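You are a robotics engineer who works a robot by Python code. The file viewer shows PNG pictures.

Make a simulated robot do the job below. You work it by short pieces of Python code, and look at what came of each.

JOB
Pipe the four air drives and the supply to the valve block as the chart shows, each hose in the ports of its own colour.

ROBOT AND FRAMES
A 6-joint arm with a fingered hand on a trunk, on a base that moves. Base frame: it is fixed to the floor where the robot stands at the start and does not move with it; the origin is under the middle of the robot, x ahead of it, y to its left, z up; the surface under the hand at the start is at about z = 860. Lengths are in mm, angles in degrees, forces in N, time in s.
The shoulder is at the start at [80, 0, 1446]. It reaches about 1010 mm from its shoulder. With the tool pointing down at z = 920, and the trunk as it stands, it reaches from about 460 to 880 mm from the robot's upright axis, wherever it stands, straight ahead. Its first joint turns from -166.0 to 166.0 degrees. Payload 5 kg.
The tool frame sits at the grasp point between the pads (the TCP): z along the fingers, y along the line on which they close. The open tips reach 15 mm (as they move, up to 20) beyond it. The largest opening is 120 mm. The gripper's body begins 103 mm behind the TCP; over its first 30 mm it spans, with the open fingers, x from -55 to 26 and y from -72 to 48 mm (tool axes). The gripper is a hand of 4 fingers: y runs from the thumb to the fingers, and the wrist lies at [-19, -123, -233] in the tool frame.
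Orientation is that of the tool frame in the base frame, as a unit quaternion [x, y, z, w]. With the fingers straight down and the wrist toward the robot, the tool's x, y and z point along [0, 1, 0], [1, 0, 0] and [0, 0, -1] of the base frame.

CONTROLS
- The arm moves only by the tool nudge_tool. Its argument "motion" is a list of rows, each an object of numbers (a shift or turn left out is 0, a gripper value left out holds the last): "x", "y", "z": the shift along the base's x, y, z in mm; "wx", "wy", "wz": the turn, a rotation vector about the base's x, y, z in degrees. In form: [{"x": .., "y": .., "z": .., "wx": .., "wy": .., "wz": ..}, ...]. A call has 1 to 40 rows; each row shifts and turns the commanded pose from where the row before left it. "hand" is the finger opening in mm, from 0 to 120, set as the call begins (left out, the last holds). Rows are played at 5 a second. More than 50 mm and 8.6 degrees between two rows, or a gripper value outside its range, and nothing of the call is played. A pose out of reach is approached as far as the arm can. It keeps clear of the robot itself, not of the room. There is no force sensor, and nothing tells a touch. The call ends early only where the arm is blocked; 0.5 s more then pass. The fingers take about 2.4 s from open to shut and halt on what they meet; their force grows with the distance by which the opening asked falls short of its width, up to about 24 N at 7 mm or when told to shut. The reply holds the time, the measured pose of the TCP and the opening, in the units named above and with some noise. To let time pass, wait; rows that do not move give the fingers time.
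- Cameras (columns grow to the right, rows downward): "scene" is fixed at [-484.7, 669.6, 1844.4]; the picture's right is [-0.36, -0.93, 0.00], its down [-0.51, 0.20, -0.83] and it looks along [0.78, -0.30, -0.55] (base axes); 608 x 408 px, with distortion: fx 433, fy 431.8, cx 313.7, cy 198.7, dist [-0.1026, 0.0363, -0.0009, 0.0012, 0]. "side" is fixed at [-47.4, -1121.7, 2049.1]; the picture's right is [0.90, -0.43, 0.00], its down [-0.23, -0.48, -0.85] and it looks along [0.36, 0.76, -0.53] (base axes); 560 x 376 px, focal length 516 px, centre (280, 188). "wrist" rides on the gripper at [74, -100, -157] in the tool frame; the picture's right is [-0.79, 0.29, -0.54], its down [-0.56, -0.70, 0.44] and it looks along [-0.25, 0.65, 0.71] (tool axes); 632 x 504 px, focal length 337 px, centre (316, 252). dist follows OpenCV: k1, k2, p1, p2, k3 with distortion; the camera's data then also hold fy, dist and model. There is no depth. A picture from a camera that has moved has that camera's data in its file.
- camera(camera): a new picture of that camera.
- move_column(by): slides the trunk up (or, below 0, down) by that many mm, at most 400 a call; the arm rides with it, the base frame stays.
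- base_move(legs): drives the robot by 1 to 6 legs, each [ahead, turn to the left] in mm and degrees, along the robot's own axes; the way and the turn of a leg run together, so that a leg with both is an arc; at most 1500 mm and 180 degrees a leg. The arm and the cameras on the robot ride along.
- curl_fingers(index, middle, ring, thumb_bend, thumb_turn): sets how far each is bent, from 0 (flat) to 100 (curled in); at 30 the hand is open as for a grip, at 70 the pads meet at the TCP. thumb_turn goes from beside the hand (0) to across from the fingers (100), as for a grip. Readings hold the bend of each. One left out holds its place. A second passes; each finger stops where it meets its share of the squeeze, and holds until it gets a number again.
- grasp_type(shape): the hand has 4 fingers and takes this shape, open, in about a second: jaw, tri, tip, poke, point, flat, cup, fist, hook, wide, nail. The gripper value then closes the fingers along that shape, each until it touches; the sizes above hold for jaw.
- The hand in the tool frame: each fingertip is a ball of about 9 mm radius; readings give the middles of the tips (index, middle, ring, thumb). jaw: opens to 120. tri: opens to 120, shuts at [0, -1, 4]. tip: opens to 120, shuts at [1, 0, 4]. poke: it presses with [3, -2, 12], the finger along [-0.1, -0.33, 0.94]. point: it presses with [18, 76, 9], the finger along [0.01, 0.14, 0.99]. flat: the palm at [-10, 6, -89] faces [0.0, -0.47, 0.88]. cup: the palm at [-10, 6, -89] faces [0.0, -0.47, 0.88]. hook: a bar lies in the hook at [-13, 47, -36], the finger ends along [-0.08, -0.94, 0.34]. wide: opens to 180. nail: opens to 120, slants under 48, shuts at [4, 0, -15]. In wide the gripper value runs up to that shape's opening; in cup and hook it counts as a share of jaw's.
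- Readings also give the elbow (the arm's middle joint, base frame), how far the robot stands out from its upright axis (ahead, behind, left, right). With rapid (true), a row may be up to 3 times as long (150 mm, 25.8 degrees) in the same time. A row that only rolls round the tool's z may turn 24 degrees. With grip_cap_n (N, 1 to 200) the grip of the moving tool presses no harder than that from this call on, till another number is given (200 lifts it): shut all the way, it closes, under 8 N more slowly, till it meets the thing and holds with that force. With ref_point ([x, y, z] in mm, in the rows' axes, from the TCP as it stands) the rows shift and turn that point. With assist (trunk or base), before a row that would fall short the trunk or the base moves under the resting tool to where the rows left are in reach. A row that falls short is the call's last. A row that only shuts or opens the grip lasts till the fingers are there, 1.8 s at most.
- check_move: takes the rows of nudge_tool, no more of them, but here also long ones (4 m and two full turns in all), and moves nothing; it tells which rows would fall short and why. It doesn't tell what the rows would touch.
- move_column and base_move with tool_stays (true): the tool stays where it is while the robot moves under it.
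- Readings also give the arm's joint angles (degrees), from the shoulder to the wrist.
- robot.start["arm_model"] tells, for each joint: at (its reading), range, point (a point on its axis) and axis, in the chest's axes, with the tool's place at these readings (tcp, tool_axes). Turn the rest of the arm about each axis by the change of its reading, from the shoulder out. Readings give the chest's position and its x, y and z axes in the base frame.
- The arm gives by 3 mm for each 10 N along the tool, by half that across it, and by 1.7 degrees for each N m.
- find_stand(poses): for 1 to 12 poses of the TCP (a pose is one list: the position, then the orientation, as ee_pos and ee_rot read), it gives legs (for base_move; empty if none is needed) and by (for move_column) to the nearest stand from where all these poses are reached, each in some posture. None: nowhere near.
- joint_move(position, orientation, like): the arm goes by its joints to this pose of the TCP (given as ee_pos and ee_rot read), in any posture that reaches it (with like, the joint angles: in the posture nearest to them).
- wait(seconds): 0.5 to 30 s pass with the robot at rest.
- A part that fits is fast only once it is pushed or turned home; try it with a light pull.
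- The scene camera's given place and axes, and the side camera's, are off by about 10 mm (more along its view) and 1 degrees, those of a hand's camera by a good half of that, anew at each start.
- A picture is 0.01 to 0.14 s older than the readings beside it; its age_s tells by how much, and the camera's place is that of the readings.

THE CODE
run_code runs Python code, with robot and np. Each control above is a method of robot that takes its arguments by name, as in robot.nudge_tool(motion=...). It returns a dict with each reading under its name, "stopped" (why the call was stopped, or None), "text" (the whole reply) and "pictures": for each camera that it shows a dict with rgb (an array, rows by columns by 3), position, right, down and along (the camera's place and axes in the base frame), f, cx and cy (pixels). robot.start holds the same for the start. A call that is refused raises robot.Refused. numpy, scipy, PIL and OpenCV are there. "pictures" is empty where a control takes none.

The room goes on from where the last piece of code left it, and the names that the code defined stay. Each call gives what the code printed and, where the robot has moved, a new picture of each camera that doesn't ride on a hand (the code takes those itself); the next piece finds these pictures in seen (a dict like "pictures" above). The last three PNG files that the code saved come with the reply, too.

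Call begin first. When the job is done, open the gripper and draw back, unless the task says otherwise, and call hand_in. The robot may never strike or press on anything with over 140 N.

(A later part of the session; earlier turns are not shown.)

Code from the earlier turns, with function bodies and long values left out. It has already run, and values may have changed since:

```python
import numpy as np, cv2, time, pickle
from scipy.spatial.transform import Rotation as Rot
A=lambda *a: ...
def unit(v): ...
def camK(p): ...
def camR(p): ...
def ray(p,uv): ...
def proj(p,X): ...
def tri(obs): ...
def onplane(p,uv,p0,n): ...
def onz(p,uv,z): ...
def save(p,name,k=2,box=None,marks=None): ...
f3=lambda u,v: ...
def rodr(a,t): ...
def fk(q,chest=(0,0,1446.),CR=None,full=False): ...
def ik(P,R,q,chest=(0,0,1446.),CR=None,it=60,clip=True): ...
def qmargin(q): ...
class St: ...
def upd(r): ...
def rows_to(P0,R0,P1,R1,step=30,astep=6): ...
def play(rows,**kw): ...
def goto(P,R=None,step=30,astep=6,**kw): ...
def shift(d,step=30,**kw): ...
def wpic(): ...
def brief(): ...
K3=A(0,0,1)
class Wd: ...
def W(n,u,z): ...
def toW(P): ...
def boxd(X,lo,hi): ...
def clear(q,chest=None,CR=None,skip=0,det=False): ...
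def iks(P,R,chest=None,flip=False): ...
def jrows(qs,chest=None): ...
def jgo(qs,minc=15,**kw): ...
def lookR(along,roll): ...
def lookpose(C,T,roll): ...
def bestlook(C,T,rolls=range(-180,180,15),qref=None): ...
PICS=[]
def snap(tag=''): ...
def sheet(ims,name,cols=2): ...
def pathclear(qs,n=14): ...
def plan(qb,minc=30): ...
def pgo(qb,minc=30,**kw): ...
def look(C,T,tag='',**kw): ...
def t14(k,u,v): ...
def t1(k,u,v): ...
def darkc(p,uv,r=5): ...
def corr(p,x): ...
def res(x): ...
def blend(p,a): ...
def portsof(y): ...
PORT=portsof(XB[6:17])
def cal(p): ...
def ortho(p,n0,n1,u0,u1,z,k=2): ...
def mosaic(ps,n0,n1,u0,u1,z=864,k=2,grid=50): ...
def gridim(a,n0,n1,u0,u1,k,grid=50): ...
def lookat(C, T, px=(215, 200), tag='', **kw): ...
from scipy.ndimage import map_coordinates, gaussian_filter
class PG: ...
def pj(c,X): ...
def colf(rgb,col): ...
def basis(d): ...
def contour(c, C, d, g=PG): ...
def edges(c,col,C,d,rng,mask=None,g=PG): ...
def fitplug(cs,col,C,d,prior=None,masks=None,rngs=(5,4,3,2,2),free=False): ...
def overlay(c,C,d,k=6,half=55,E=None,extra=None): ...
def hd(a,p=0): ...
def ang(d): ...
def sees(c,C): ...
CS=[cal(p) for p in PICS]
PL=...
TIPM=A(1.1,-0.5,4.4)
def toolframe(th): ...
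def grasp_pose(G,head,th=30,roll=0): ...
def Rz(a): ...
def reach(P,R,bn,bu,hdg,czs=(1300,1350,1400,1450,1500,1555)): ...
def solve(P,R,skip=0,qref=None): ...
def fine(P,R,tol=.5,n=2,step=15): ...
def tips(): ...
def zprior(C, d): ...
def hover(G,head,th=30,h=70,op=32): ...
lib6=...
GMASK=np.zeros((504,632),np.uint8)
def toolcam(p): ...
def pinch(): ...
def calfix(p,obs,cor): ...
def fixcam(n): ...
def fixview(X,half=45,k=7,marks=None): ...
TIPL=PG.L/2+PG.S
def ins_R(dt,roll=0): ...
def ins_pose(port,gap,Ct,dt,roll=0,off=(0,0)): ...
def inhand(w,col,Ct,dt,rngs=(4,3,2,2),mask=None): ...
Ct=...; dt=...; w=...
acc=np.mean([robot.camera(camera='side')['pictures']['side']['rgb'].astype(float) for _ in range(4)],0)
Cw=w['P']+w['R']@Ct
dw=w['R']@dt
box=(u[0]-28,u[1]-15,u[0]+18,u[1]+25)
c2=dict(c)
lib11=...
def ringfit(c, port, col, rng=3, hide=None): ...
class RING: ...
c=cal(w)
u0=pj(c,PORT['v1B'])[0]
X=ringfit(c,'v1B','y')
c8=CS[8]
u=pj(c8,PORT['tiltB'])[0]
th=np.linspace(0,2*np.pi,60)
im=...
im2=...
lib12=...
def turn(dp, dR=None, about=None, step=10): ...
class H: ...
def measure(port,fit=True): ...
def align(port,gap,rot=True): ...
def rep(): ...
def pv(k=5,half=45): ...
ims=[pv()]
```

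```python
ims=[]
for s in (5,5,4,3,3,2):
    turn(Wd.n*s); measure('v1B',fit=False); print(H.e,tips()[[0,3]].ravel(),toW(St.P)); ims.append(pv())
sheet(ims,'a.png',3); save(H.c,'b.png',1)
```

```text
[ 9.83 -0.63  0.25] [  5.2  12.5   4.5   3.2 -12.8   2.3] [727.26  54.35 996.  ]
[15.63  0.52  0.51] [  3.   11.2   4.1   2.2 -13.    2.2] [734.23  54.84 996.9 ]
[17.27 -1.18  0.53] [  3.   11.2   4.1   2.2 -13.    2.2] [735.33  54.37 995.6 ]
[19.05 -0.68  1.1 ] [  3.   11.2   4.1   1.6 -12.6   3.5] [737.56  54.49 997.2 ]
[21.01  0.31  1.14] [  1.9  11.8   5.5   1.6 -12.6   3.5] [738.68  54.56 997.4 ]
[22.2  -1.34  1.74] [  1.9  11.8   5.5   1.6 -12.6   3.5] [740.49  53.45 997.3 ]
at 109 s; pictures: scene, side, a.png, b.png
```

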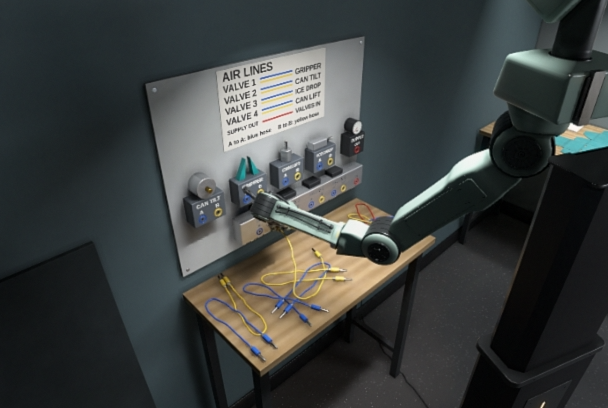

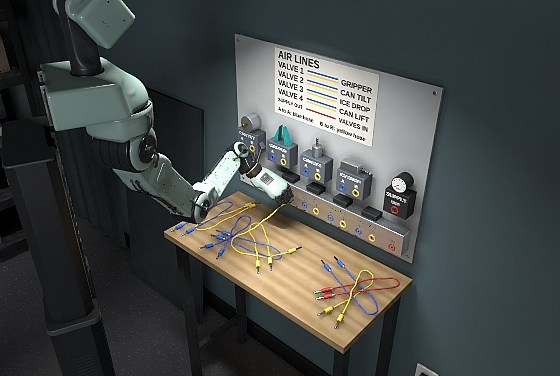

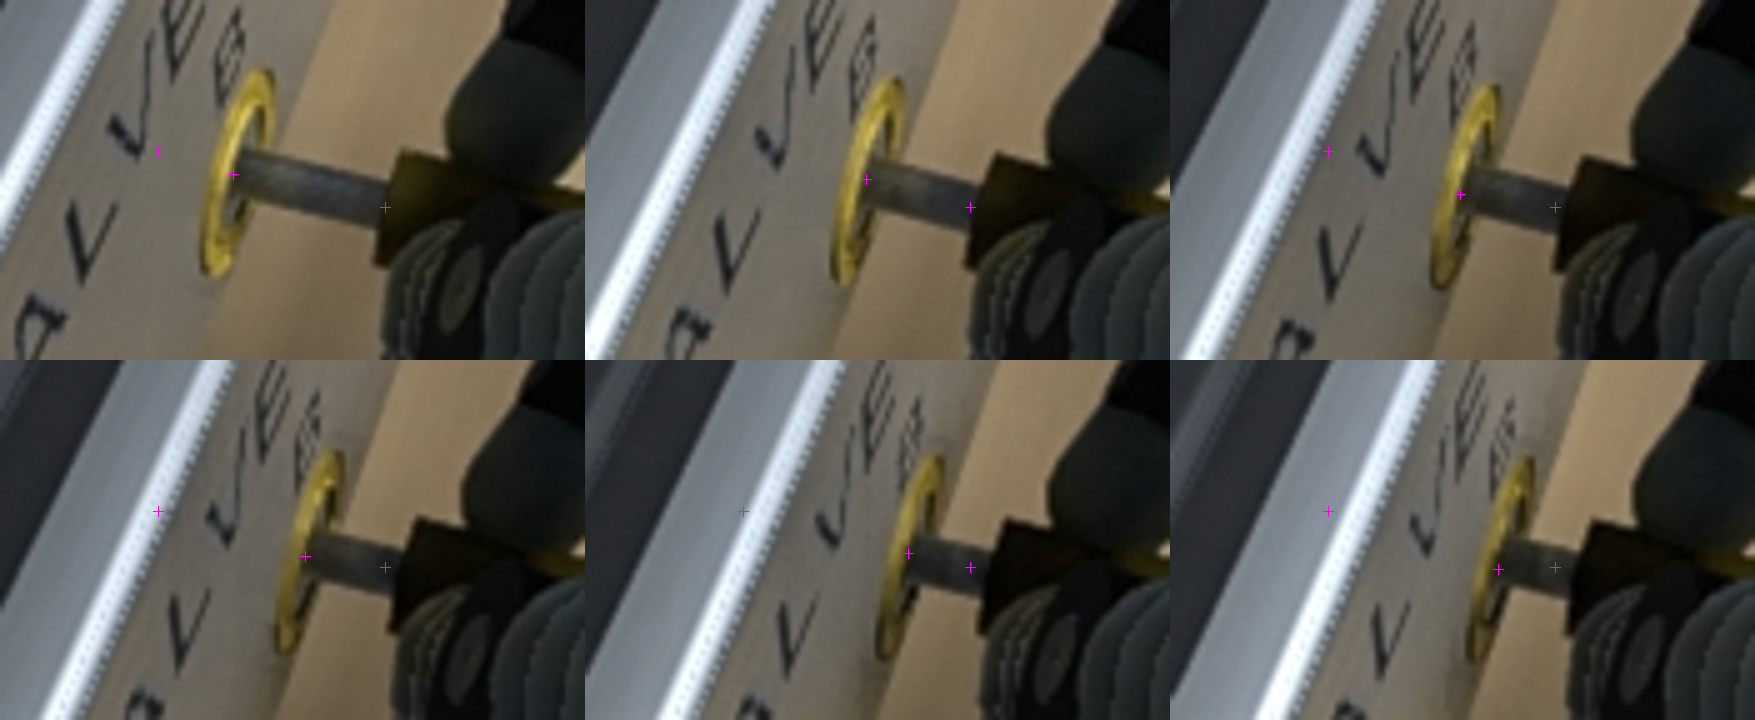

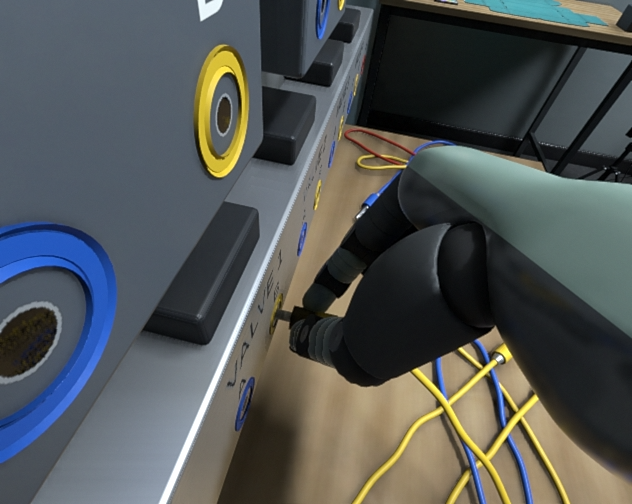

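```python
Rref=PICS[-11]['R']
for p in PICS[-11:]:
    print(toW(p['P']),toW(np.degrees(Rot.from_matrix(p['R']@Rref.T).as_rotvec())),'cam gap',Wd.face-toW(cal(p)['position'])[0])
ims=[]
for s in (3,3,3):
    turn(Wd.n*s); measure('v1B',fit=False); p=H.w; print(H.e,tips()[[0,3]].ravel(),toW(St.P),toW(np.degrees(Rot.from_matrix(p['R']@Rref.T).as_rotvec())),Wd.face-toW(cal(p)['position'])[0]); ims.append(pv())
sheet(ims,'a.png',3)
```

```text
[716.31  53.19 995.5 ] [0. 0. 0.] cam gap 55.3759544835375
[718.52  54.52 996.2 ] [ 0.05 -0.01  0.25] cam gap 54.391529290249764
[718.01  54.09 995.8 ] [ 0.05 -0.01  0.25] cam gap 53.28354128017179
[721.75  55.2  995.3 ] [ 0.05 -0.01  0.25] cam gap 50.35276682074334
[724.86  53.32 995.6 ] [ 0.05 -0.01  0.25] cam gap 47.74837408539986
[727.26  54.35 996.  ] [-0.03  0.01  0.11] cam gap 45.287370386809926
[734.23  54.84 996.9 ] [-0.08  0.02  0.33] cam gap 38.576687592750545
[735.33  54.37 995.6 ] [-0.08  0.02  0.33] cam gap 37.02563453317407
[737.56  54.49 997.2 ] [-0.03  0.12  0.22] cam gap 35.258860320396025
[738.68  54.56 997.4 ] [-0.    0.11  0.11] cam gap 32.93444012945554
[740.49  53.45 997.3 ] [-0.07  0.28  0.07] cam gap 30.89728262222036
[27.1  -3.38  2.85] [  1.9  11.8   5.5   1.6 -12.6   3.5] [744.94  55.45 997.3 ] [0.03 0.25 0.1 ] 26.440254289544214
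[29.56 -3.2   2.91] [  1.9  11.8   5.5   1.6 -12.6   3.5] [747.37  54.52 997.5 ] [-0.1   0.17  0.07] 24.444659284393538
[31.89  4.73 -1.94] [  1.9  11.8   5.5   1.6 -12.6   3.5] [750.97  54.27 996.9 ] [-0.1   0.17  0.07] 21.270098775814745
at 112 s; pictures: scene, side, a.png
```

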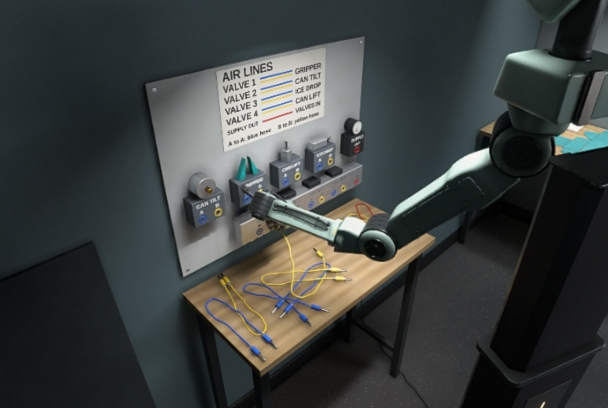

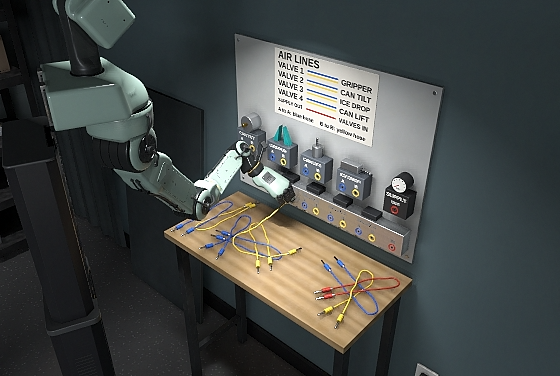

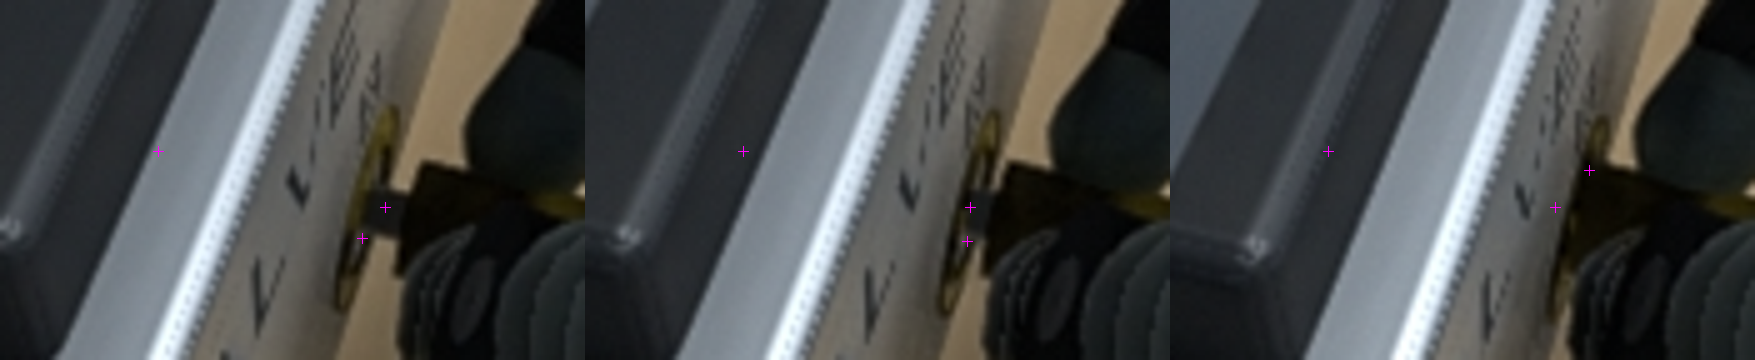

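```python
ims=[]
def zv(w,box=(262,285,332,345),k=6,g=.55):
    a=(255*(w['rgb']/255.)**g).astype(np.uint8); return save(a,None,k,box)
ims.append(zv(H.w))
for s in (2,2,-4,-3,-3,-2,-2):
    turn(Wd.n*s); p=snap(); print(s,tips()[[0,3]].ravel(),toW(St.P),toW(np.degrees(Rot.from_matrix(p['R']@Rref.T).as_rotvec())),Wd.face-toW(cal(p)['position'])[0]); ims.append(zv(p))
sheet(ims,'a.png',4)
```

```text
2 [  1.9  11.8   5.5  -0.2 -13.6   2.8] [751.48  54.71 997.  ] [-0.13  0.29 -0.18] 19.94106441034546
2 [  3.4  12.4   4.5  -2.3 -11.7   3.1] [753.68  54.52 998.2 ] [-0.15  0.3  -0.07] 18.28495701261204
-4 [  2.9  10.5   3.9  -2.3 -11.7   3.1] [754.1   54.23 998.7 ] [-0.11  0.03 -0.03] 18.11303792209526
-3 [  2.9  10.5   3.9  -1.7 -13.9   2.4] [753.47  54.28 998.6 ] [-0.24 -0.05 -0.06] 19.760494907987777
-3 [  3.9  10.9   4.7   0.  -12.    3. ] [750.91  54.41 998.9 ] [-0.16 -0.07  0.08] 21.49420136577794
-2 [  3.9  10.9   4.7   0.  -12.    3. ] [749.77  54.79 997.8 ] [-0.22 -0.32  0.09] 22.98351512514239
-2 [  3.9  10.9   4.7   1.6 -11.5   3.1] [751.02  54.9  997.9 ] [-0.12 -0.34  0.11] 22.944840487818283
at 119 s; pictures: scene, side, a.png
```

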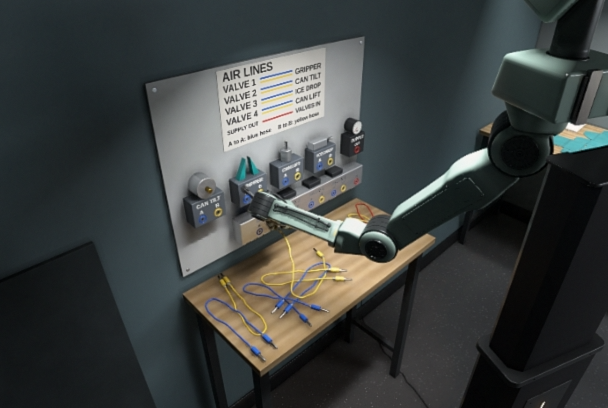

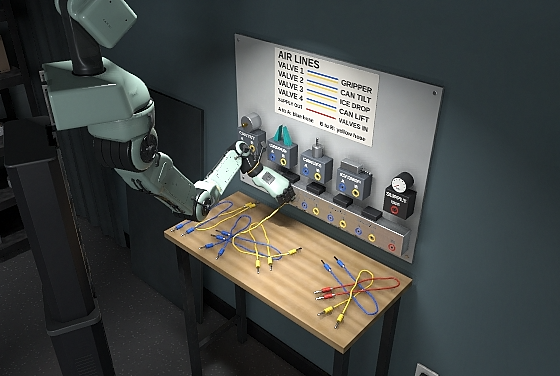

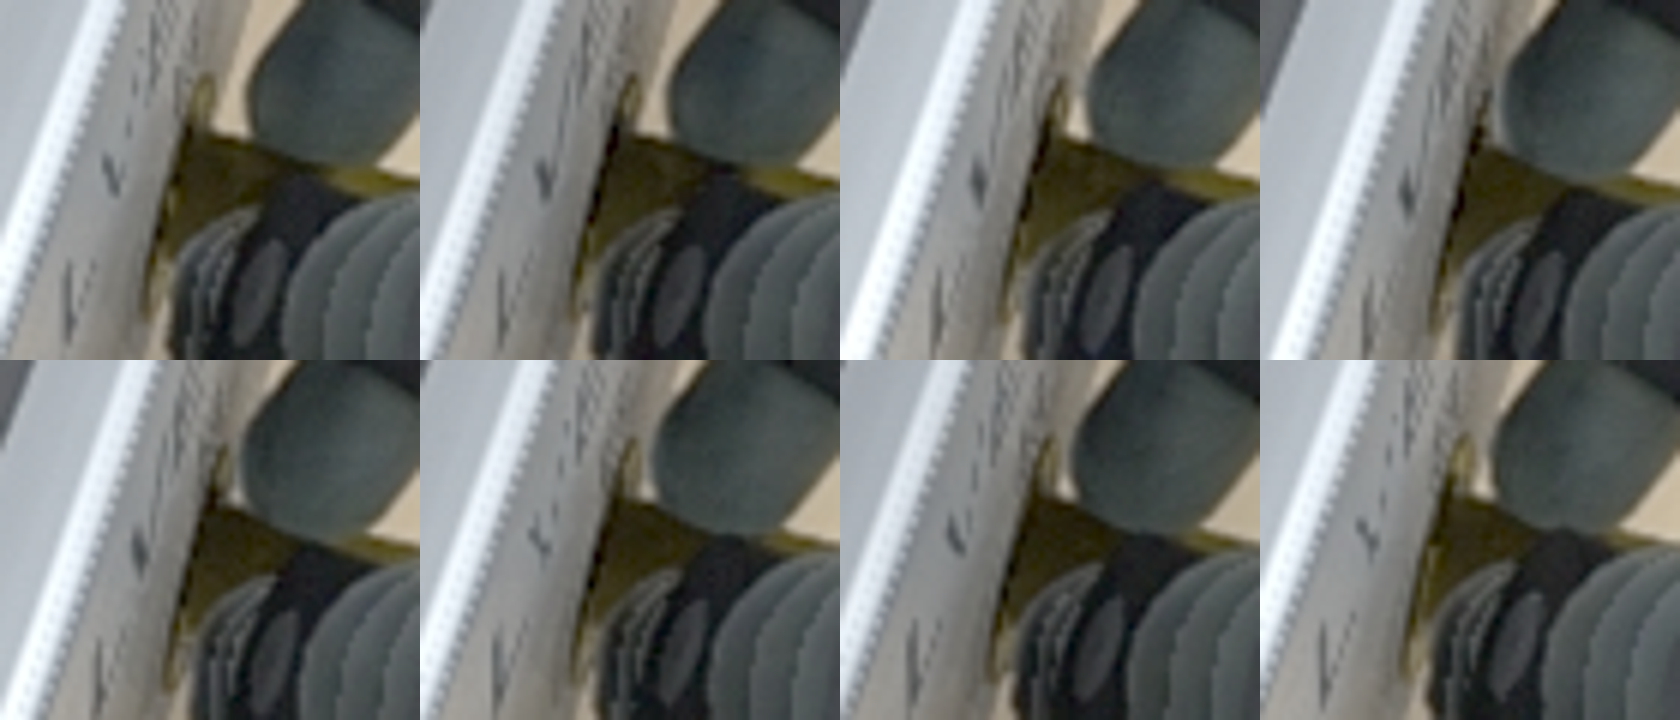

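```python
turn(Wd.n*2); r=play([{}],hand=32); upd(robot.wait(seconds=1)); print(toW(St.P),tips()[[0,3]].ravel())
shift(W(-12,0,25),step=12); shift(W(-30,0,25),step=20); w=snap(); c=cal(w)
C1,d1=fitplug([c],'y',PORT['v1B']-Wd.n*14,Wd.n,prior=lambda C,d:np.r_[toW(C-PORT['v1B'])[1:]/1.5,toW(d)[1:]*30]); print(toW(C1-PORT['v1B']),ang(d1))
w2=lookat((560,20,1200),(620,30,880))
sheet([save(w,None,1),overlay(c,C1,d1,5,50),save(w2,None,1)]+fixview(PORT['v1B']+W(-100,0,-60),75,4)[:1],'a.png')
```

```text
[748.51  54.13 995.5 ] [  1.3  25.9   5.1  -0.1 -26.1   2.4]
[-13.24  -2.26  -1.84] [-0.29 -0.52]
at 128 s; pictures: scene, side, a.png
```

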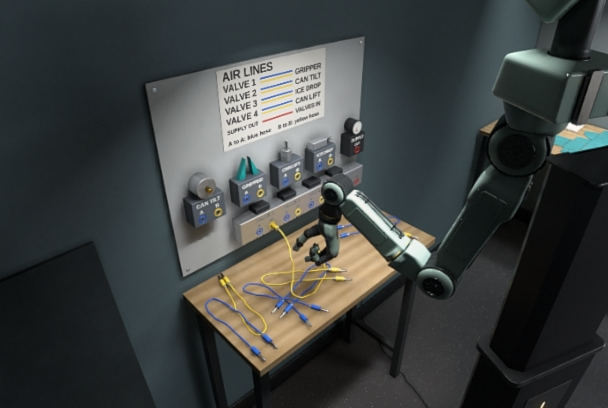

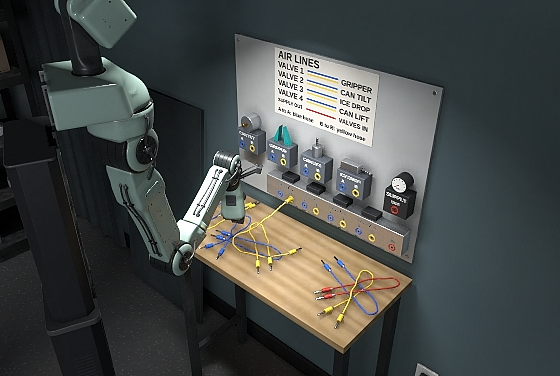

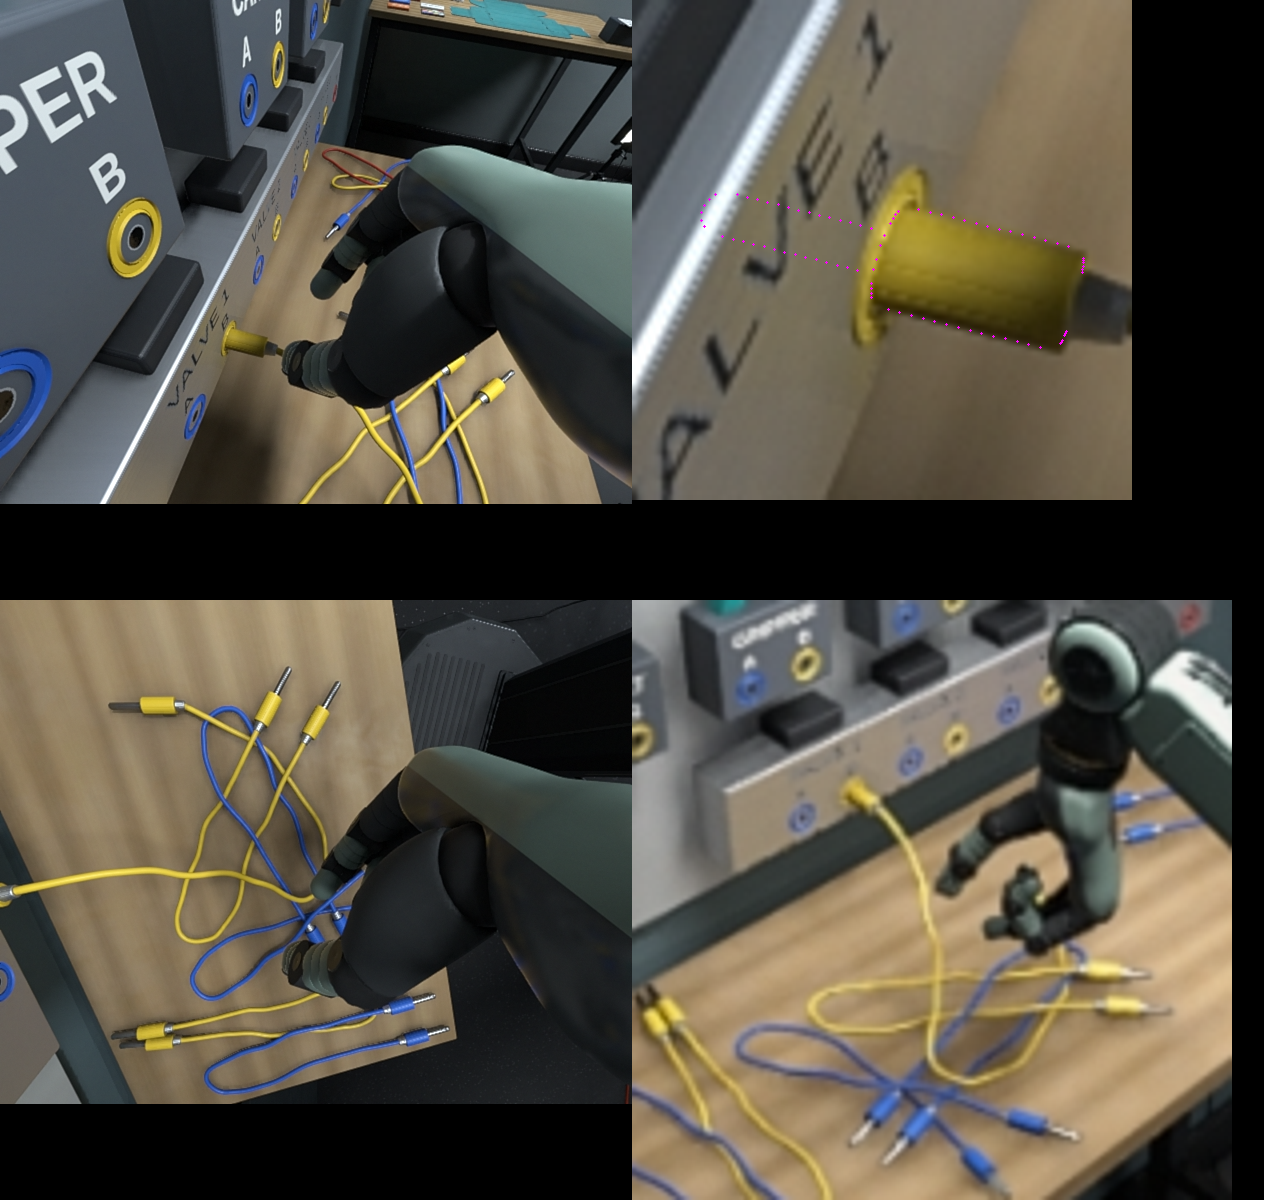

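```python
def reach2(P,R,bn,bu,hdg,czs=(1450,1500,1555)):
    best=(-99,0)
    for cz in czs:
        ch=W(bn,bu,cz)
        for s in ([0,30,0,60,0,-90,0],[0,30,0,60,-40,-90,130],[0,30,0,60,30,-90,-110]):
            q,e=ik(P,R,s,ch,Rz(hdg),it=30)
            if e<.5 and q[5]<0:
                m=min(qmargin(q),clear(q,ch,Rz(hdg),skip=15)+5)
                if m>best[0]: best=(int(m),cz)
                break
    return best
for bn,bu,hg in((60,-200,23),(60,-300,23),(0,-300,23),(40,-400,23),(60,-250,-30),(80,-330,60)):
    print(bn,bu,hg,{k:reach2(*grasp_pose(W(n,u,870),a,30),bn,bu,hg) for k,(col,n,u,a) in PL.items() if k[:2] in('Y4','Ra','Rb','B4','Y2','B2','Y3')})
    print('   ',{k:max((reach2(*ins_pose(k,20,Ct,dt,ro),bn,bu,hg,(1500,1555)),ro) for ro in (-15,0,15)) for k in ['IN','v4A','v3A','OUT','iceA','liftA']})
```

```text
60 -200 23 {'B2a': (42, 1555), 'B2b': (23, 1555), 'Y2a': (0, 1500), 'Y2b': (-23, 1500), 'Y3a': (14, 1500), 'Y3b': (11, 1500), 'B4a': (71, 1555), 'B4b': (62, 1555), 'Ra': (20, 1555), 'Rb': (18, 1555), 'Y4a': (8, 1555), 'Y4b': (-99, 0)}
    {'IN': ((41, 1555), -15), 'v4A': ((28, 1555), 15), 'v3A': ((22, 1555), 15), 'OUT': ((26, 1555), -15), 'iceA': ((9, 1555), -15), 'liftA': ((1, 1555), -15)}
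60 -300 23 {'B2a': (45, 1500), 'B2b': (19, 1450), 'Y2a': (1, 1450), 'Y2b': (-23, 1450), 'Y3a': (4, 1450), 'Y3b': (5, 1450), 'B4a': (69, 1555), 'B4b': (61, 1555), 'Ra': (23, 1555), 'Rb': (21, 1555), 'Y4a': (8, 1555), 'Y4b': (3, 1555)}
    {'IN': ((31, 1555), 0), 'v4A': ((22, 1555), 15), 'v3A': ((18, 1555), 15), 'OUT': ((17, 1555), -15), 'iceA': ((3, 1555), -15), 'liftA': ((0, 1555), 15)}
0 -300 23 {'B2a': (40, 1500), 'B2b': (-99, 0), 'Y2a': (-99, 0), 'Y2b': (-99, 0), 'Y3a': (-99, 0), 'Y3b': (-99, 0), 'B4a': (70, 1500), 'B4b': (71, 1555), 'Ra': (31, 1555), 'Rb': (27, 1555), 'Y4a': (16, 1555), 'Y4b': (1, 1500)}
    {'IN': ((34, 1555), 0), 'v4A': ((27, 1555), 15), 'v3A': ((24, 1555), 15), 'OUT': ((21, 1555), -15), 'iceA': ((8, 1555), -15), 'liftA': ((7, 1555), -15)}
40 -400 23 {'B2a': (40, 1450), 'B2b': (-99, 0), 'Y2a': (-99, 0), 'Y2b': (-99, 0), 'Y3a': (-99, 0), 'Y3b': (-99, 0), 'B4a': (68, 1555), 'B4b': (68, 1555), 'Ra': (31, 1555), 'Rb': (29, 1555), 'Y4a': (14, 1555), 'Y4b': (7, 1555)}
    {'IN': ((25, 1555), 15), 'v4A': ((20, 1555), 15), 'v3A': ((19, 1555), 15), 'OUT': ((11, 1555), -15), 'iceA': ((1, 1555), 15), 'liftA': ((7, 1555), 0)}
60 -250 -30 {'B2a': (46, 1500), 'B2b': (-99, 0), 'Y2a': (-99, 0), 'Y2b': (-99, 0), 'Y3a': (-99, 0), 'Y3b': (-99, 0), 'B4a': (68, 1555), 'B4b': (67, 1555), 'Ra': (27, 1555), 'Rb': (25, 1555), 'Y4a': (12, 1555), 'Y4b': (11, 1555)}
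    {'IN': ((31, 1555), 0), 'v4A': ((24, 1555), 15), 'v3A': ((21, 1555), 15), 'OUT': ((18, 1555), -15), 'iceA': ((5, 1555), -15), 'liftA': ((4, 1555), -15)}
80 -330 60 {'B2a': (47, 1555), 'B2b': (26, 1500), 'Y2a': (10, 1500), 'Y2b': (-23, 1450), 'Y3a': (9, 1450), 'Y3b': (6, 1450), 'B4a': (69, 1555), 'B4b': (60, 1555), 'Ra': (22, 1555), 'Rb': (20, 1555), 'Y4a': (7, 1555), 'Y4b': (3, 1555)}
    {'IN': ((32, 1555), 0), 'v4A': ((23, 1555), 15), 'v3A': ((18, 1555), 15), 'OUT': ((19, 1555), -15), 'iceA': ((4, 1555), -15), 'liftA': ((-99, 0), 15)}
at 128 s; pictures: none, as the robot has not moved
```

```python
def okhead(n,u,cz,th=30):
    o=[]; q=np.array([0,30,0,60,20,-70,0.]); ch=A(0,0,cz)
    for rngs in (range(90,300,10),range(80,-130,-10)):
        q=np.array([0,30,0,60,20,-70,0.])
        for a in rngs:
            P,R=grasp_pose(W(n,u,870),a,th); q1,e=ik(P,R,q,ch,np.eye(3),it=25)
            if e<.5 and qmargin(q1)>3 and q1[5]<-10 and clear(q1,ch,np.eye(3),skip=7)>0: o.append(a); q=q1
    o=sorted(o); segs=[]
    for a in o:
        if segs and a==segs[-1][1]+10: segs[-1][1]=a
        else: segs.append([a,a])
    return segs
for n in (470,560,650):
    for u in (330,200,50,-100,-250,-380):
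        print(n,u,[okhead(n,u,cz) for cz in (1430,1505,1555)])
```

```text
470 330 [[[10, 210]], [[0, 190]], [[10, 180]]]
470 200 [[[10, 190]], [[-10, 210]], [[-10, 190]]]
470 50 [[[0, 160]], [[-20, 190]], [[-30, 210], [280, 280]]]
470 -100 [[[-20, 140]], [[-40, 160]], [[-50, 190], [240, 250]]]
470 -250 [[[-50, 130]], [[-70, 160], [230, 230]], [[-70, 140], [260, 260]]]
470 -380 [[[-70, 130]], [[-80, 110], [290, 290]], [[-80, 90], [280, 290]]]
560 330 [[[-10, 180]], [[0, 160]], [[20, 150]]]
560 200 [[[-10, 180]], [[-20, 170]], [[-10, 160]]]
560 50 [[[-10, 180]], [[-30, 170]], [[-30, 160]]]
560 -100 [[[-30, 180]], [[-50, 160], [280, 280]], [[-40, 140], [290, 290]]]
560 -250 [[[-50, 140]], [[-70, 120]], [[-60, 110]]]
560 -380 [[[-80, 110], [290, 290]], [[-70, 90], [290, 290]], [[-60, 80]]]
650 330 [[[10, 150]], [[20, 130]], [[40, 120]]]
650 200 [[[-20, 150]], [[-10, 140]], [[10, 130]]]
650 50 [[[-40, 150]], [[-30, 140]], [[-20, 130]]]
650 -100 [[[-50, 140]], [[-40, 130]], [[-30, 110]]]
650 -250 [[[-60, 120]], [[-50, 100]], [[-40, 90]]]
650 -380 [[[-60, 90]], [[-40, 70]], [[-30, 60]]]
at 128 s; pictures: none, as the robot has not moved
```

```python
G=W(560,-150,870)
for th in (30,40):
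    P,R=grasp_pose(G+K3*40,20,th); pgo(solve(P,R),hand=24); fine(*grasp_pose(G+K3*12,20,th)); z0=toW(St.P+St.R@TIPM)[2]; R0=St.R; t0=tips()
    print('th',th,z0,t0.ravel())
    for i in range(1,9):
        shift([0,0,-2]); print(round(z0-2*i,1),toW(St.P+St.R@TIPM),toW(np.degrees(Rot.from_matrix(St.R@R0.T).as_rotvec())),(tips()-t0).ravel())
        if toW(St.P+St.R@TIPM)[2]-(z0-2*i)>3: break
    ims=fixview(G+K3*20,30,12); sheet(ims,'t%d.png'%th)
    shift([0,0,40])
```

```text
th 30 882.6682704405348 [  1.   21.4   4.3 -10.7  -4.3 -54.7 -33.   -7.7 -64.5  -0.5 -22.5   3.1]
880.7 [ 560.69 -150.56  881.57] [0. 0. 0.] [0. 0. 0. 0. 0. 0. 0. 0. 0. 0. 0. 0.]
878.7 [ 560.28 -151.47  879.06] [-0.02  0.14  0.08] [0. 0. 0. 0. 0. 0. 0. 0. 0. 0. 0. 0.]
876.7 [ 559.74 -151.24  877.67] [0. 0. 0.] [0. 0. 0. 0. 0. 0. 0. 0. 0. 0. 0. 0.]
874.7 [ 559.98 -151.45  875.17] [0. 0. 0.] [0. 0. 0. 0. 0. 0. 0. 0. 0. 0. 0. 0.]
872.7 [ 559.75 -150.7   872.57] [0. 0. 0.] [0. 0. 0. 0. 0. 0. 0. 0. 0. 0. 0. 0.]
870.7 [ 560.21 -150.89  873.07] [-0.06  0.    0.21] [ 0.1 -1.5 -0.2 -0.4 -0.2 -0.8  0.8 -0.1 -1.6  0.2  2.5 -0.1]
868.7 [ 560.35 -150.76  872.54] [-0.25  0.49  0.16] [ 1.1 -2.4 -0.6 -0.6 -1.  -0.7  0.2 -0.5 -0.2  0.7  0.4 -0.2]
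th 40 882.0574372501217 [  1.   21.    5.6 -11.3  -5.3 -55.4 -32.8  -8.2 -64.7   0.3 -23.1   3.5]
880.1 [ 558.88 -150.59  880.26] [0. 0. 0.] [0. 0. 0. 0. 0. 0. 0. 0. 0. 0. 0. 0.]
878.1 [ 558.86 -152.65  878.26] [0. 0. 0.] [0. 0. 0. 0. 0. 0. 0. 0. 0. 0. 0. 0.]
876.1 [ 560.57 -151.21  875.46] [0. 0. 0.] [0. 0. 0. 0. 0. 0. 0. 0. 0. 0. 0. 0.]
874.1 [ 560.74 -150.84  873.97] [ 0.14 -0.16 -0.05] [0. 0. 0. 0. 0. 0. 0. 0. 0. 0. 0. 0.]
872.1 [ 560.13 -151.24  873.97] [ 0.03 -0.15 -0.08] [0. 0. 0. 0. 0. 0. 0. 0. 0. 0. 0. 0.]
870.1 [ 560.16 -151.69  873.57] [ 0.03 -0.15 -0.08] [0. 0. 0. 0. 0. 0. 0. 0. 0. 0. 0. 0.]
at 145 s; pictures: scene, side, t30.png, t40.png
```

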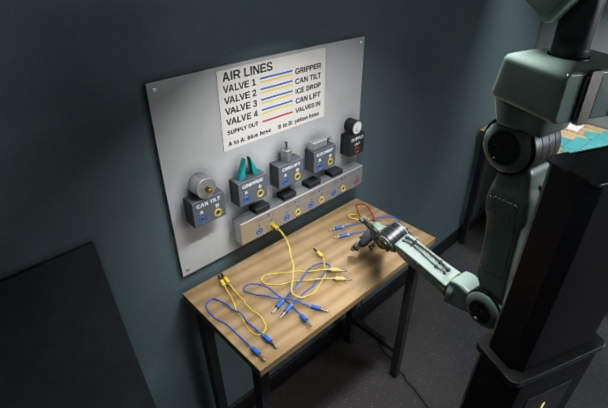

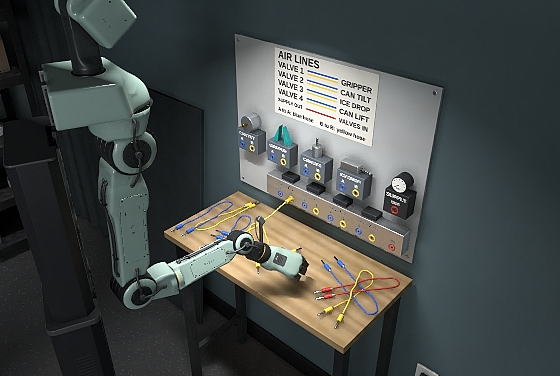

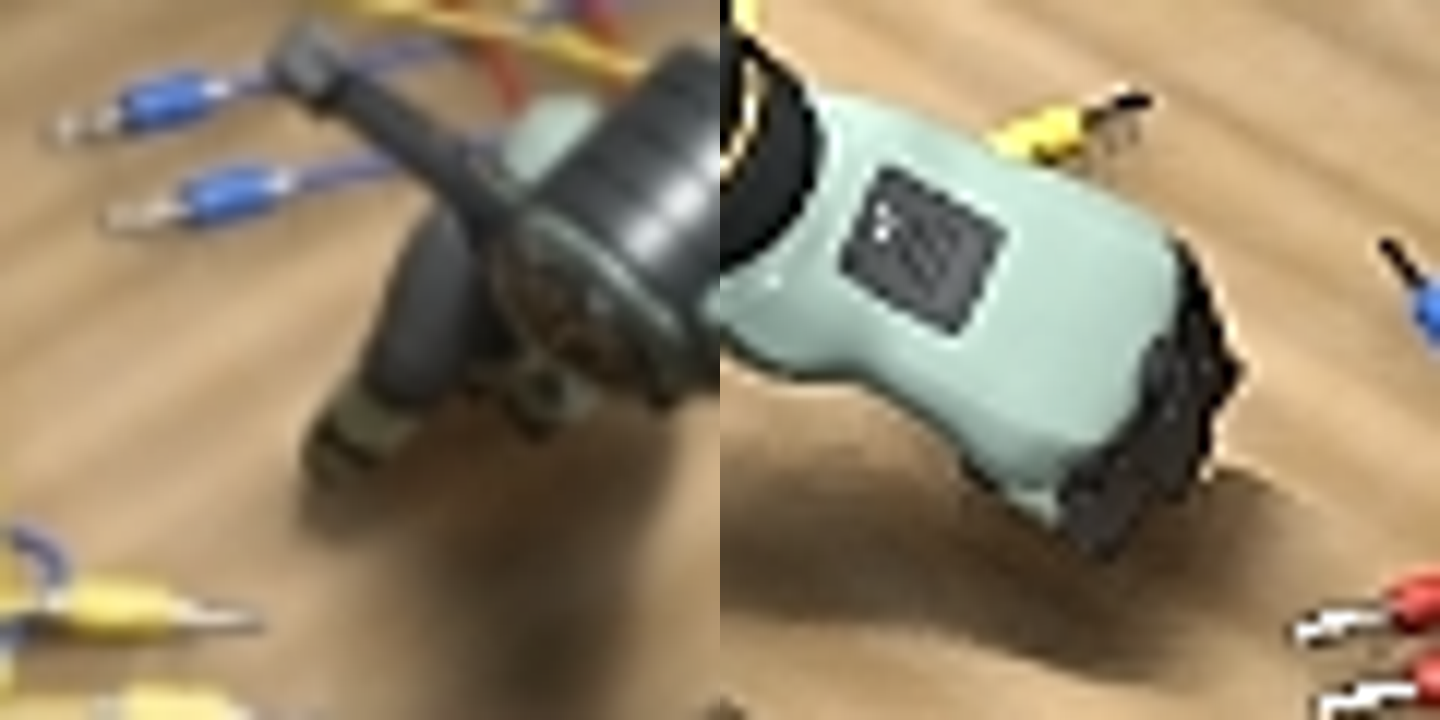

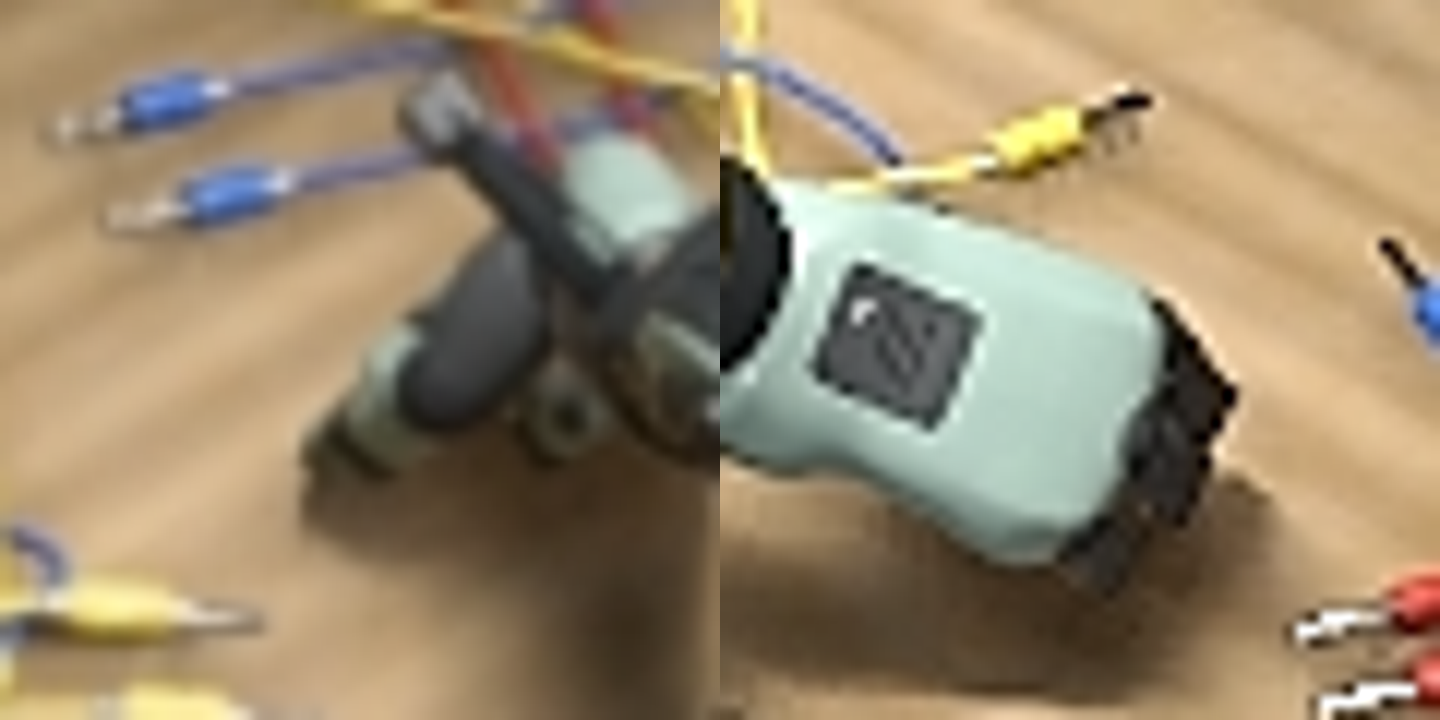

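```python
lib13=r'''
ZG=872.6
def locate(col,n,u,head,w=None,show=True,z=868.5):
    C0=W(n,u,z)
    if w is None: w=lookat((min(n,600)-20,u,1120),(n,u,865))
    c=cal(w); C0=snapblob(c,col,C0,z); best=None
    for da in (0,-8,8):
        C,d=fitplug([c],col,C0,hd(head+da,-4),prior=zprior,rngs=(6,4,3,2,2))
        sc=fitplug.cost-fitplug.n[0]*.01
        if best is None or sc<best[0]: best=(sc,C,d,fitplug.cost,fitplug.n)
    _,C,d,co,nn=best; print('plug',toW(C),ang(d),'cost %.2f'%co,nn)
    locate.im=[save(w,None,1),overlay(c,C,d,5,50)]
    return C,d
def snapblob(c,col,C0,z=868.5,rad=14):
    n,u,_=toW(C0); k=2; im=ortho(c,n-40,n+40,u-40,u+40,z,k)
    m=(colf(im,col)>{'y':.22,'b':.3,'r':.35}[col]).astype(np.uint8)
    m=cv2.morphologyEx(m,cv2.MORPH_OPEN,cv2.getStructuringElement(cv2.MORPH_ELLIPSE,(21,21)))
    N,lab,st,ce=cv2.connectedComponentsWithStats(m); best=None
    for i in range(1,N):
        p=A(n+40-ce[i][1]/k,u+40-ce[i][0]/k); dd=np.linalg.norm(p-[n,u])
        if 700<st[i][4]<2400 and dd<rad and (best is None or dd<best[0]): best=(dd,p)
    return C0 if best is None else W(*best[1],z)
def gpose(G,head,th,flip=False,roll=0): return grasp_pose(G,head+(180 if flip else 0),th,roll)
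def qok(P,R,qref=None,skip=7):
    q,e=ik(P,R,St.q if qref is None else qref,St.chest,St.CR)
    if e>.5 or q[5]>-10:
        q=solve(P,R,qref=qref)
        if q is None: return None,-99
    return q,min(qmargin(q),clear(q,skip=skip))
def pick(C,d,col,th=33,flip=False,op=30,back=5,side=0,h=60,lift=35,dz=0,dh=0,roll=0):
    head=ang(d)[0]+dh; G=C-hd(head)*back*(0 if flip else 1)+np.cross(K3,hd(head))*side; G[2]=ZG+dz
    q,m=qok(*gpose(G+K3*h,head,th,flip,roll)); q2,m2=qok(*gpose(G,head,th,flip,roll),q)
    if min(m,m2)<0: raise Exception('unreachable %s %s'%(m,m2))
    pgo(q,hand=op)
    goto(*gpose(G+K3*20,head,th,flip,roll),step=20); upd(robot.wait(seconds=.5))
    goto(*gpose(G+K3*8,head,th,flip,roll),step=12); e1=G+K3*8-St.P-St.R@TIPM
    shift(A(e1[0]*.5,e1[1]*.5,e1[2]*.5-8),step=5); w0=snap(); print('at',toW(St.P+St.R@TIPM-G))
    play([{}],hand=0); upd(robot.wait(seconds=.7)); w1=snap()
    shift([0,0,lift],step=9); w=snap(); print('opening',St.r['opening'],tips()[[0,3]].ravel())
    H.col=col; H.th=th; H.flip=flip
    pick.im=[zv(x,(225,255,385,385),3,.8) for x in(w0,w1,w)]
    if not flip: hand_init(w,th); pick.im.append(overlay(toolcam(w),H.C,H.d,4,55))
def hand_init(w,th):
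    m,yl=pinch(); best=None
    for dth in (0,7,-7):
      for dx in (3,7):
        t=np.radians(th+dth); d=A(np.cos(t),0,np.sin(t)); d=unit(d-yl*(d@yl)); C=m+d*dx+np.cross(d,yl)*4.5
        C,d=inhand(w,H.col,C,d,rngs=(6,4,3,2)); sc=fitplug.cost-fitplug.n[0]*.01
        if best is None or sc<best[0]: best=(sc,C,d,fitplug.cost,fitplug.n)
    _,H.C,H.d,co,nn=best; hrep(co,nn)
def hrep(co=None,nn=None):
    m,yl=pinch(); print('in hand: th %.1f yawoff %.1f ahead %.1f low %.1f'%(np.degrees(np.arctan2(H.d[2],H.d[0])),np.degrees(H.d@yl),(H.C-m)@H.d,(H.C-m)@np.cross(H.d,yl)),'cost %.2f'%(fitplug.cost if co is None else co),fitplug.n if nn is None else nn)
def place(n,u,head,h=35,op=30,dz=1.):
    G=W(n,u,ZG+dz); goto(*gpose(G+K3*h,head,H.th,H.flip),step=20,astep=5)
    goto(*gpose(G+K3*8,head,H.th,H.flip),step=12); shift([0,0,-8],step=5)
    play([{}],hand=op); upd(robot.wait(seconds=.5)); shift([0,0,55],step=15)
def zv(w,box=(262,285,332,345),k=6,g=.55):
    a=(255*(w['rgb']/255.)**g).astype(np.uint8); return save(a,None,k,box)
'''
open('lib13.py','w').write(lib13); exec(lib13)
C,d=locate('y',495,-382,-163); sheet(locate.im,'a.png')
for flip in (False,True):
    for th in (-20,-10,0,10,20):
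        a=qok(*gpose(W(495,-382,873),-163,th,flip)); b=qok(*gpose(W(540,-200,873),112,th,flip),a[0])
        print(flip,th,round(a[1]),round(b[1]),None if a[0] is None else a[0].round(),None if b[0] is None else b[0].round())
```

```text
plug [ 495.83 -380.06  870.64] [-161.51  -12.25] cost 0.38 [86]
False -20 7 47 [  28.   49.    0.   18.   32.  -98. -165.] [  2.  -4.   0. 100.  16. -56. -53.]
False -10 -99 50 None [  6.   0.   0.  97.  23. -65. -53.]
False 0 -99 42 None [  9.   5.   0.  92.  29. -73. -52.]
False 10 -99 36 None [ 12.  10.   0.  85.  35. -79. -51.]
False 20 -99 31 None [ 15.  15.   0.  76.  40. -84. -50.]
True -20 34 -99 [  1.  17.   0.  74. -43. -81.  49.] None
True -10 39 0 [  5.  13.   0.  82. -36. -76.  49.] [  -9.   40.    0.   37.  -13. -115.  144.]
True 0 45 -99 [  8.   8.   0.  88. -28. -70.  50.] None
True 10 52 0 [ 13.   5.   0.  92. -20. -63.  49.] [ -16.   30.    0.   55.  -24. -115.  154.]
True 20 50 2 [ 17.   2.   0.  93. -10. -55.  47.] [ -19.   27.    0.   58.  -30. -113.  161.]
at 150 s; pictures: scene, side, a.png
```

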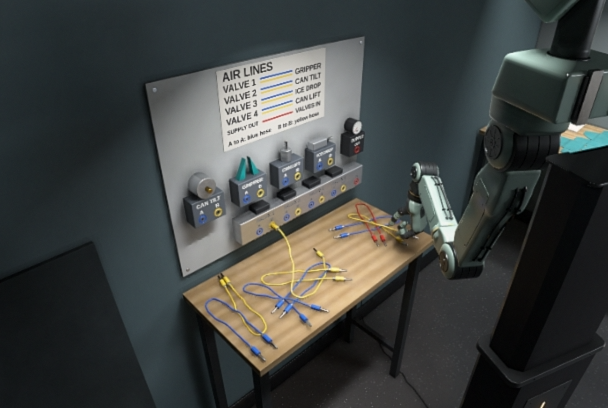

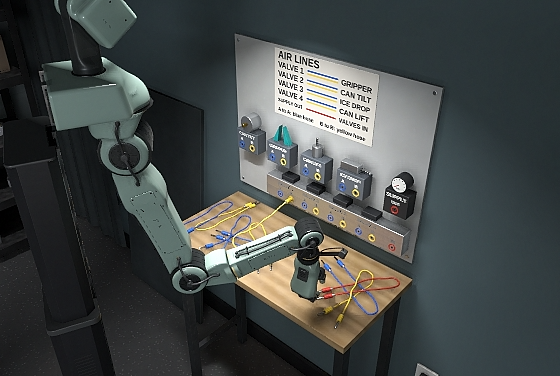

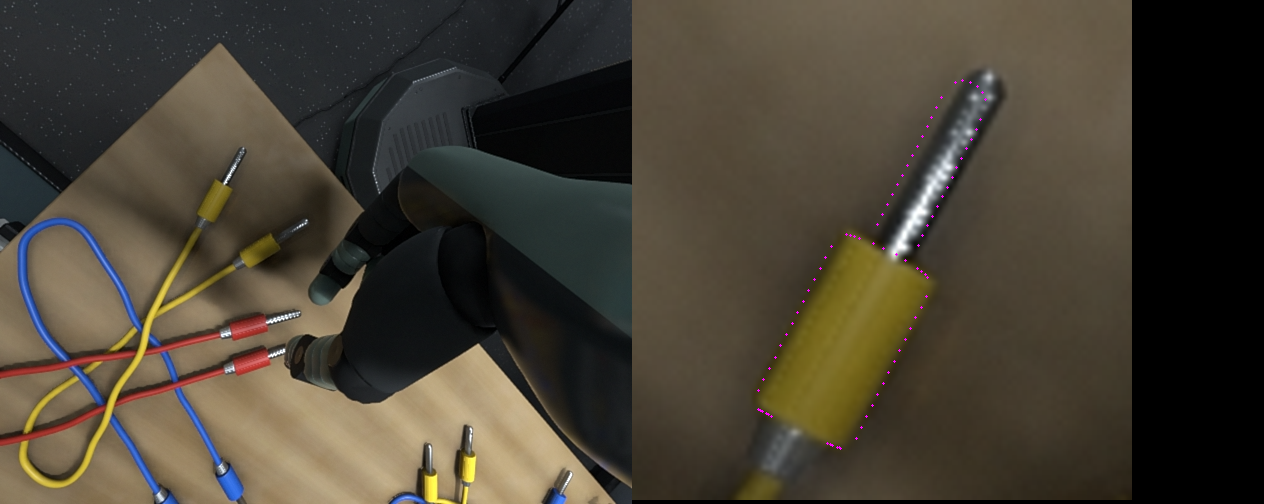

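```python
lib6=lib6.replace("gs=np.sqrt(sum((smp(im,-.7)-smp(im,.7))**2 for im in c['_g']))/2.",
"""bg=[map_coordinates(im,[uv[:,1]+(rng+1.5)*nn[:,1],uv[:,0]+(rng+1.5)*nn[:,0]],order=1,mode='nearest')[:,None] for im in c['_g']]
    def DD(o):
        df=[smp(im,o)-b for im,b in zip(c['_g'],bg)]; mu=sum(df)/3
        return np.clip(np.sqrt(3*mu**2+4*sum((x-mu)**2 for x in df))/3.2,0,1)
    S_=np.maximum.accumulate(DD(-.7)[:,::-1],axis=1)[:,::-1]; S2=np.maximum.accumulate(DD(.7)[:,::-1],axis=1)[:,::-1]
    gs=(S_-S2)/.55""")
open('lib6.py','w').write(lib6); exec(lib6)
C,d=locate('y',495,-382,-163,w=PICS[-1]); im1=locate.im[1]
for w_ in [p for p in PICS if p['tag']==''][5:9]:
    print(*inhand(w_,'y',Ct,dt),fitplug.cost)
w_=[p for p in PICS if p['tag']==''][6]
Cf,df=fitplug([toolcam(w_)],'y',Ct,dt,masks=[GMASK],prior=lambda C,d:np.r_[C[1]*5,d[1]*50+4],free=True); print(Cf,df,fitplug.g)
sheet([im1,overlay(toolcam(w_),Cf,df,5,50)],'b.png')
print(qok(*gpose(W(495,-382,873),-163,-25)),qok(*gpose(W(495,-382,933),-163,-25)))
pick(C,d,'y',th=-25,back=1)
sheet(pick.im,'a.png',4)
```

```text
plug [ 495.01 -380.28  869.26] [-164.1     2.77] cost 0.09 [86]
[ 2.65 -1.27  5.88] [ 0.87 -0.05  0.49] 0.09957786198125905
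[ 2.61 -1.28  5.86] [ 0.87 -0.06  0.49] 0.098255598714685
[ 2.38 -1.28  5.76] [ 0.87 -0.07  0.5 ] 0.12247265458983127
[ 2.39 -1.27  5.76] [ 0.87 -0.07  0.5 ] 0.11415770346825914
[3.58 0.   8.63] [ 0.87 -0.07  0.48] (np.float64(7.035273126339807), np.float64(23.568935617161298), np.float64(3.2241519700785846), np.float64(29.131717029765817))
(array([  30.09,   46.37,    0.  ,   21.69,   34.94,  -99.1 , -168.41]), np.float64(3.5934239806858272)) (array([  30.09,   38.97,    0.  ,   46.8 ,   38.04, -113.4 , -157.46]), np.float64(1.6027571031630146))
at [-1.43 -0.16  0.13]
opening 0.0 [ 2.6  5.1  4.3 -1.7 -7.1  3.7]
in hand: th -33.4 yawoff -0.0 ahead 14.9 low -1.6 cost 0.30 [20]
at 167 s; pictures: scene, side, b.png, a.png
```

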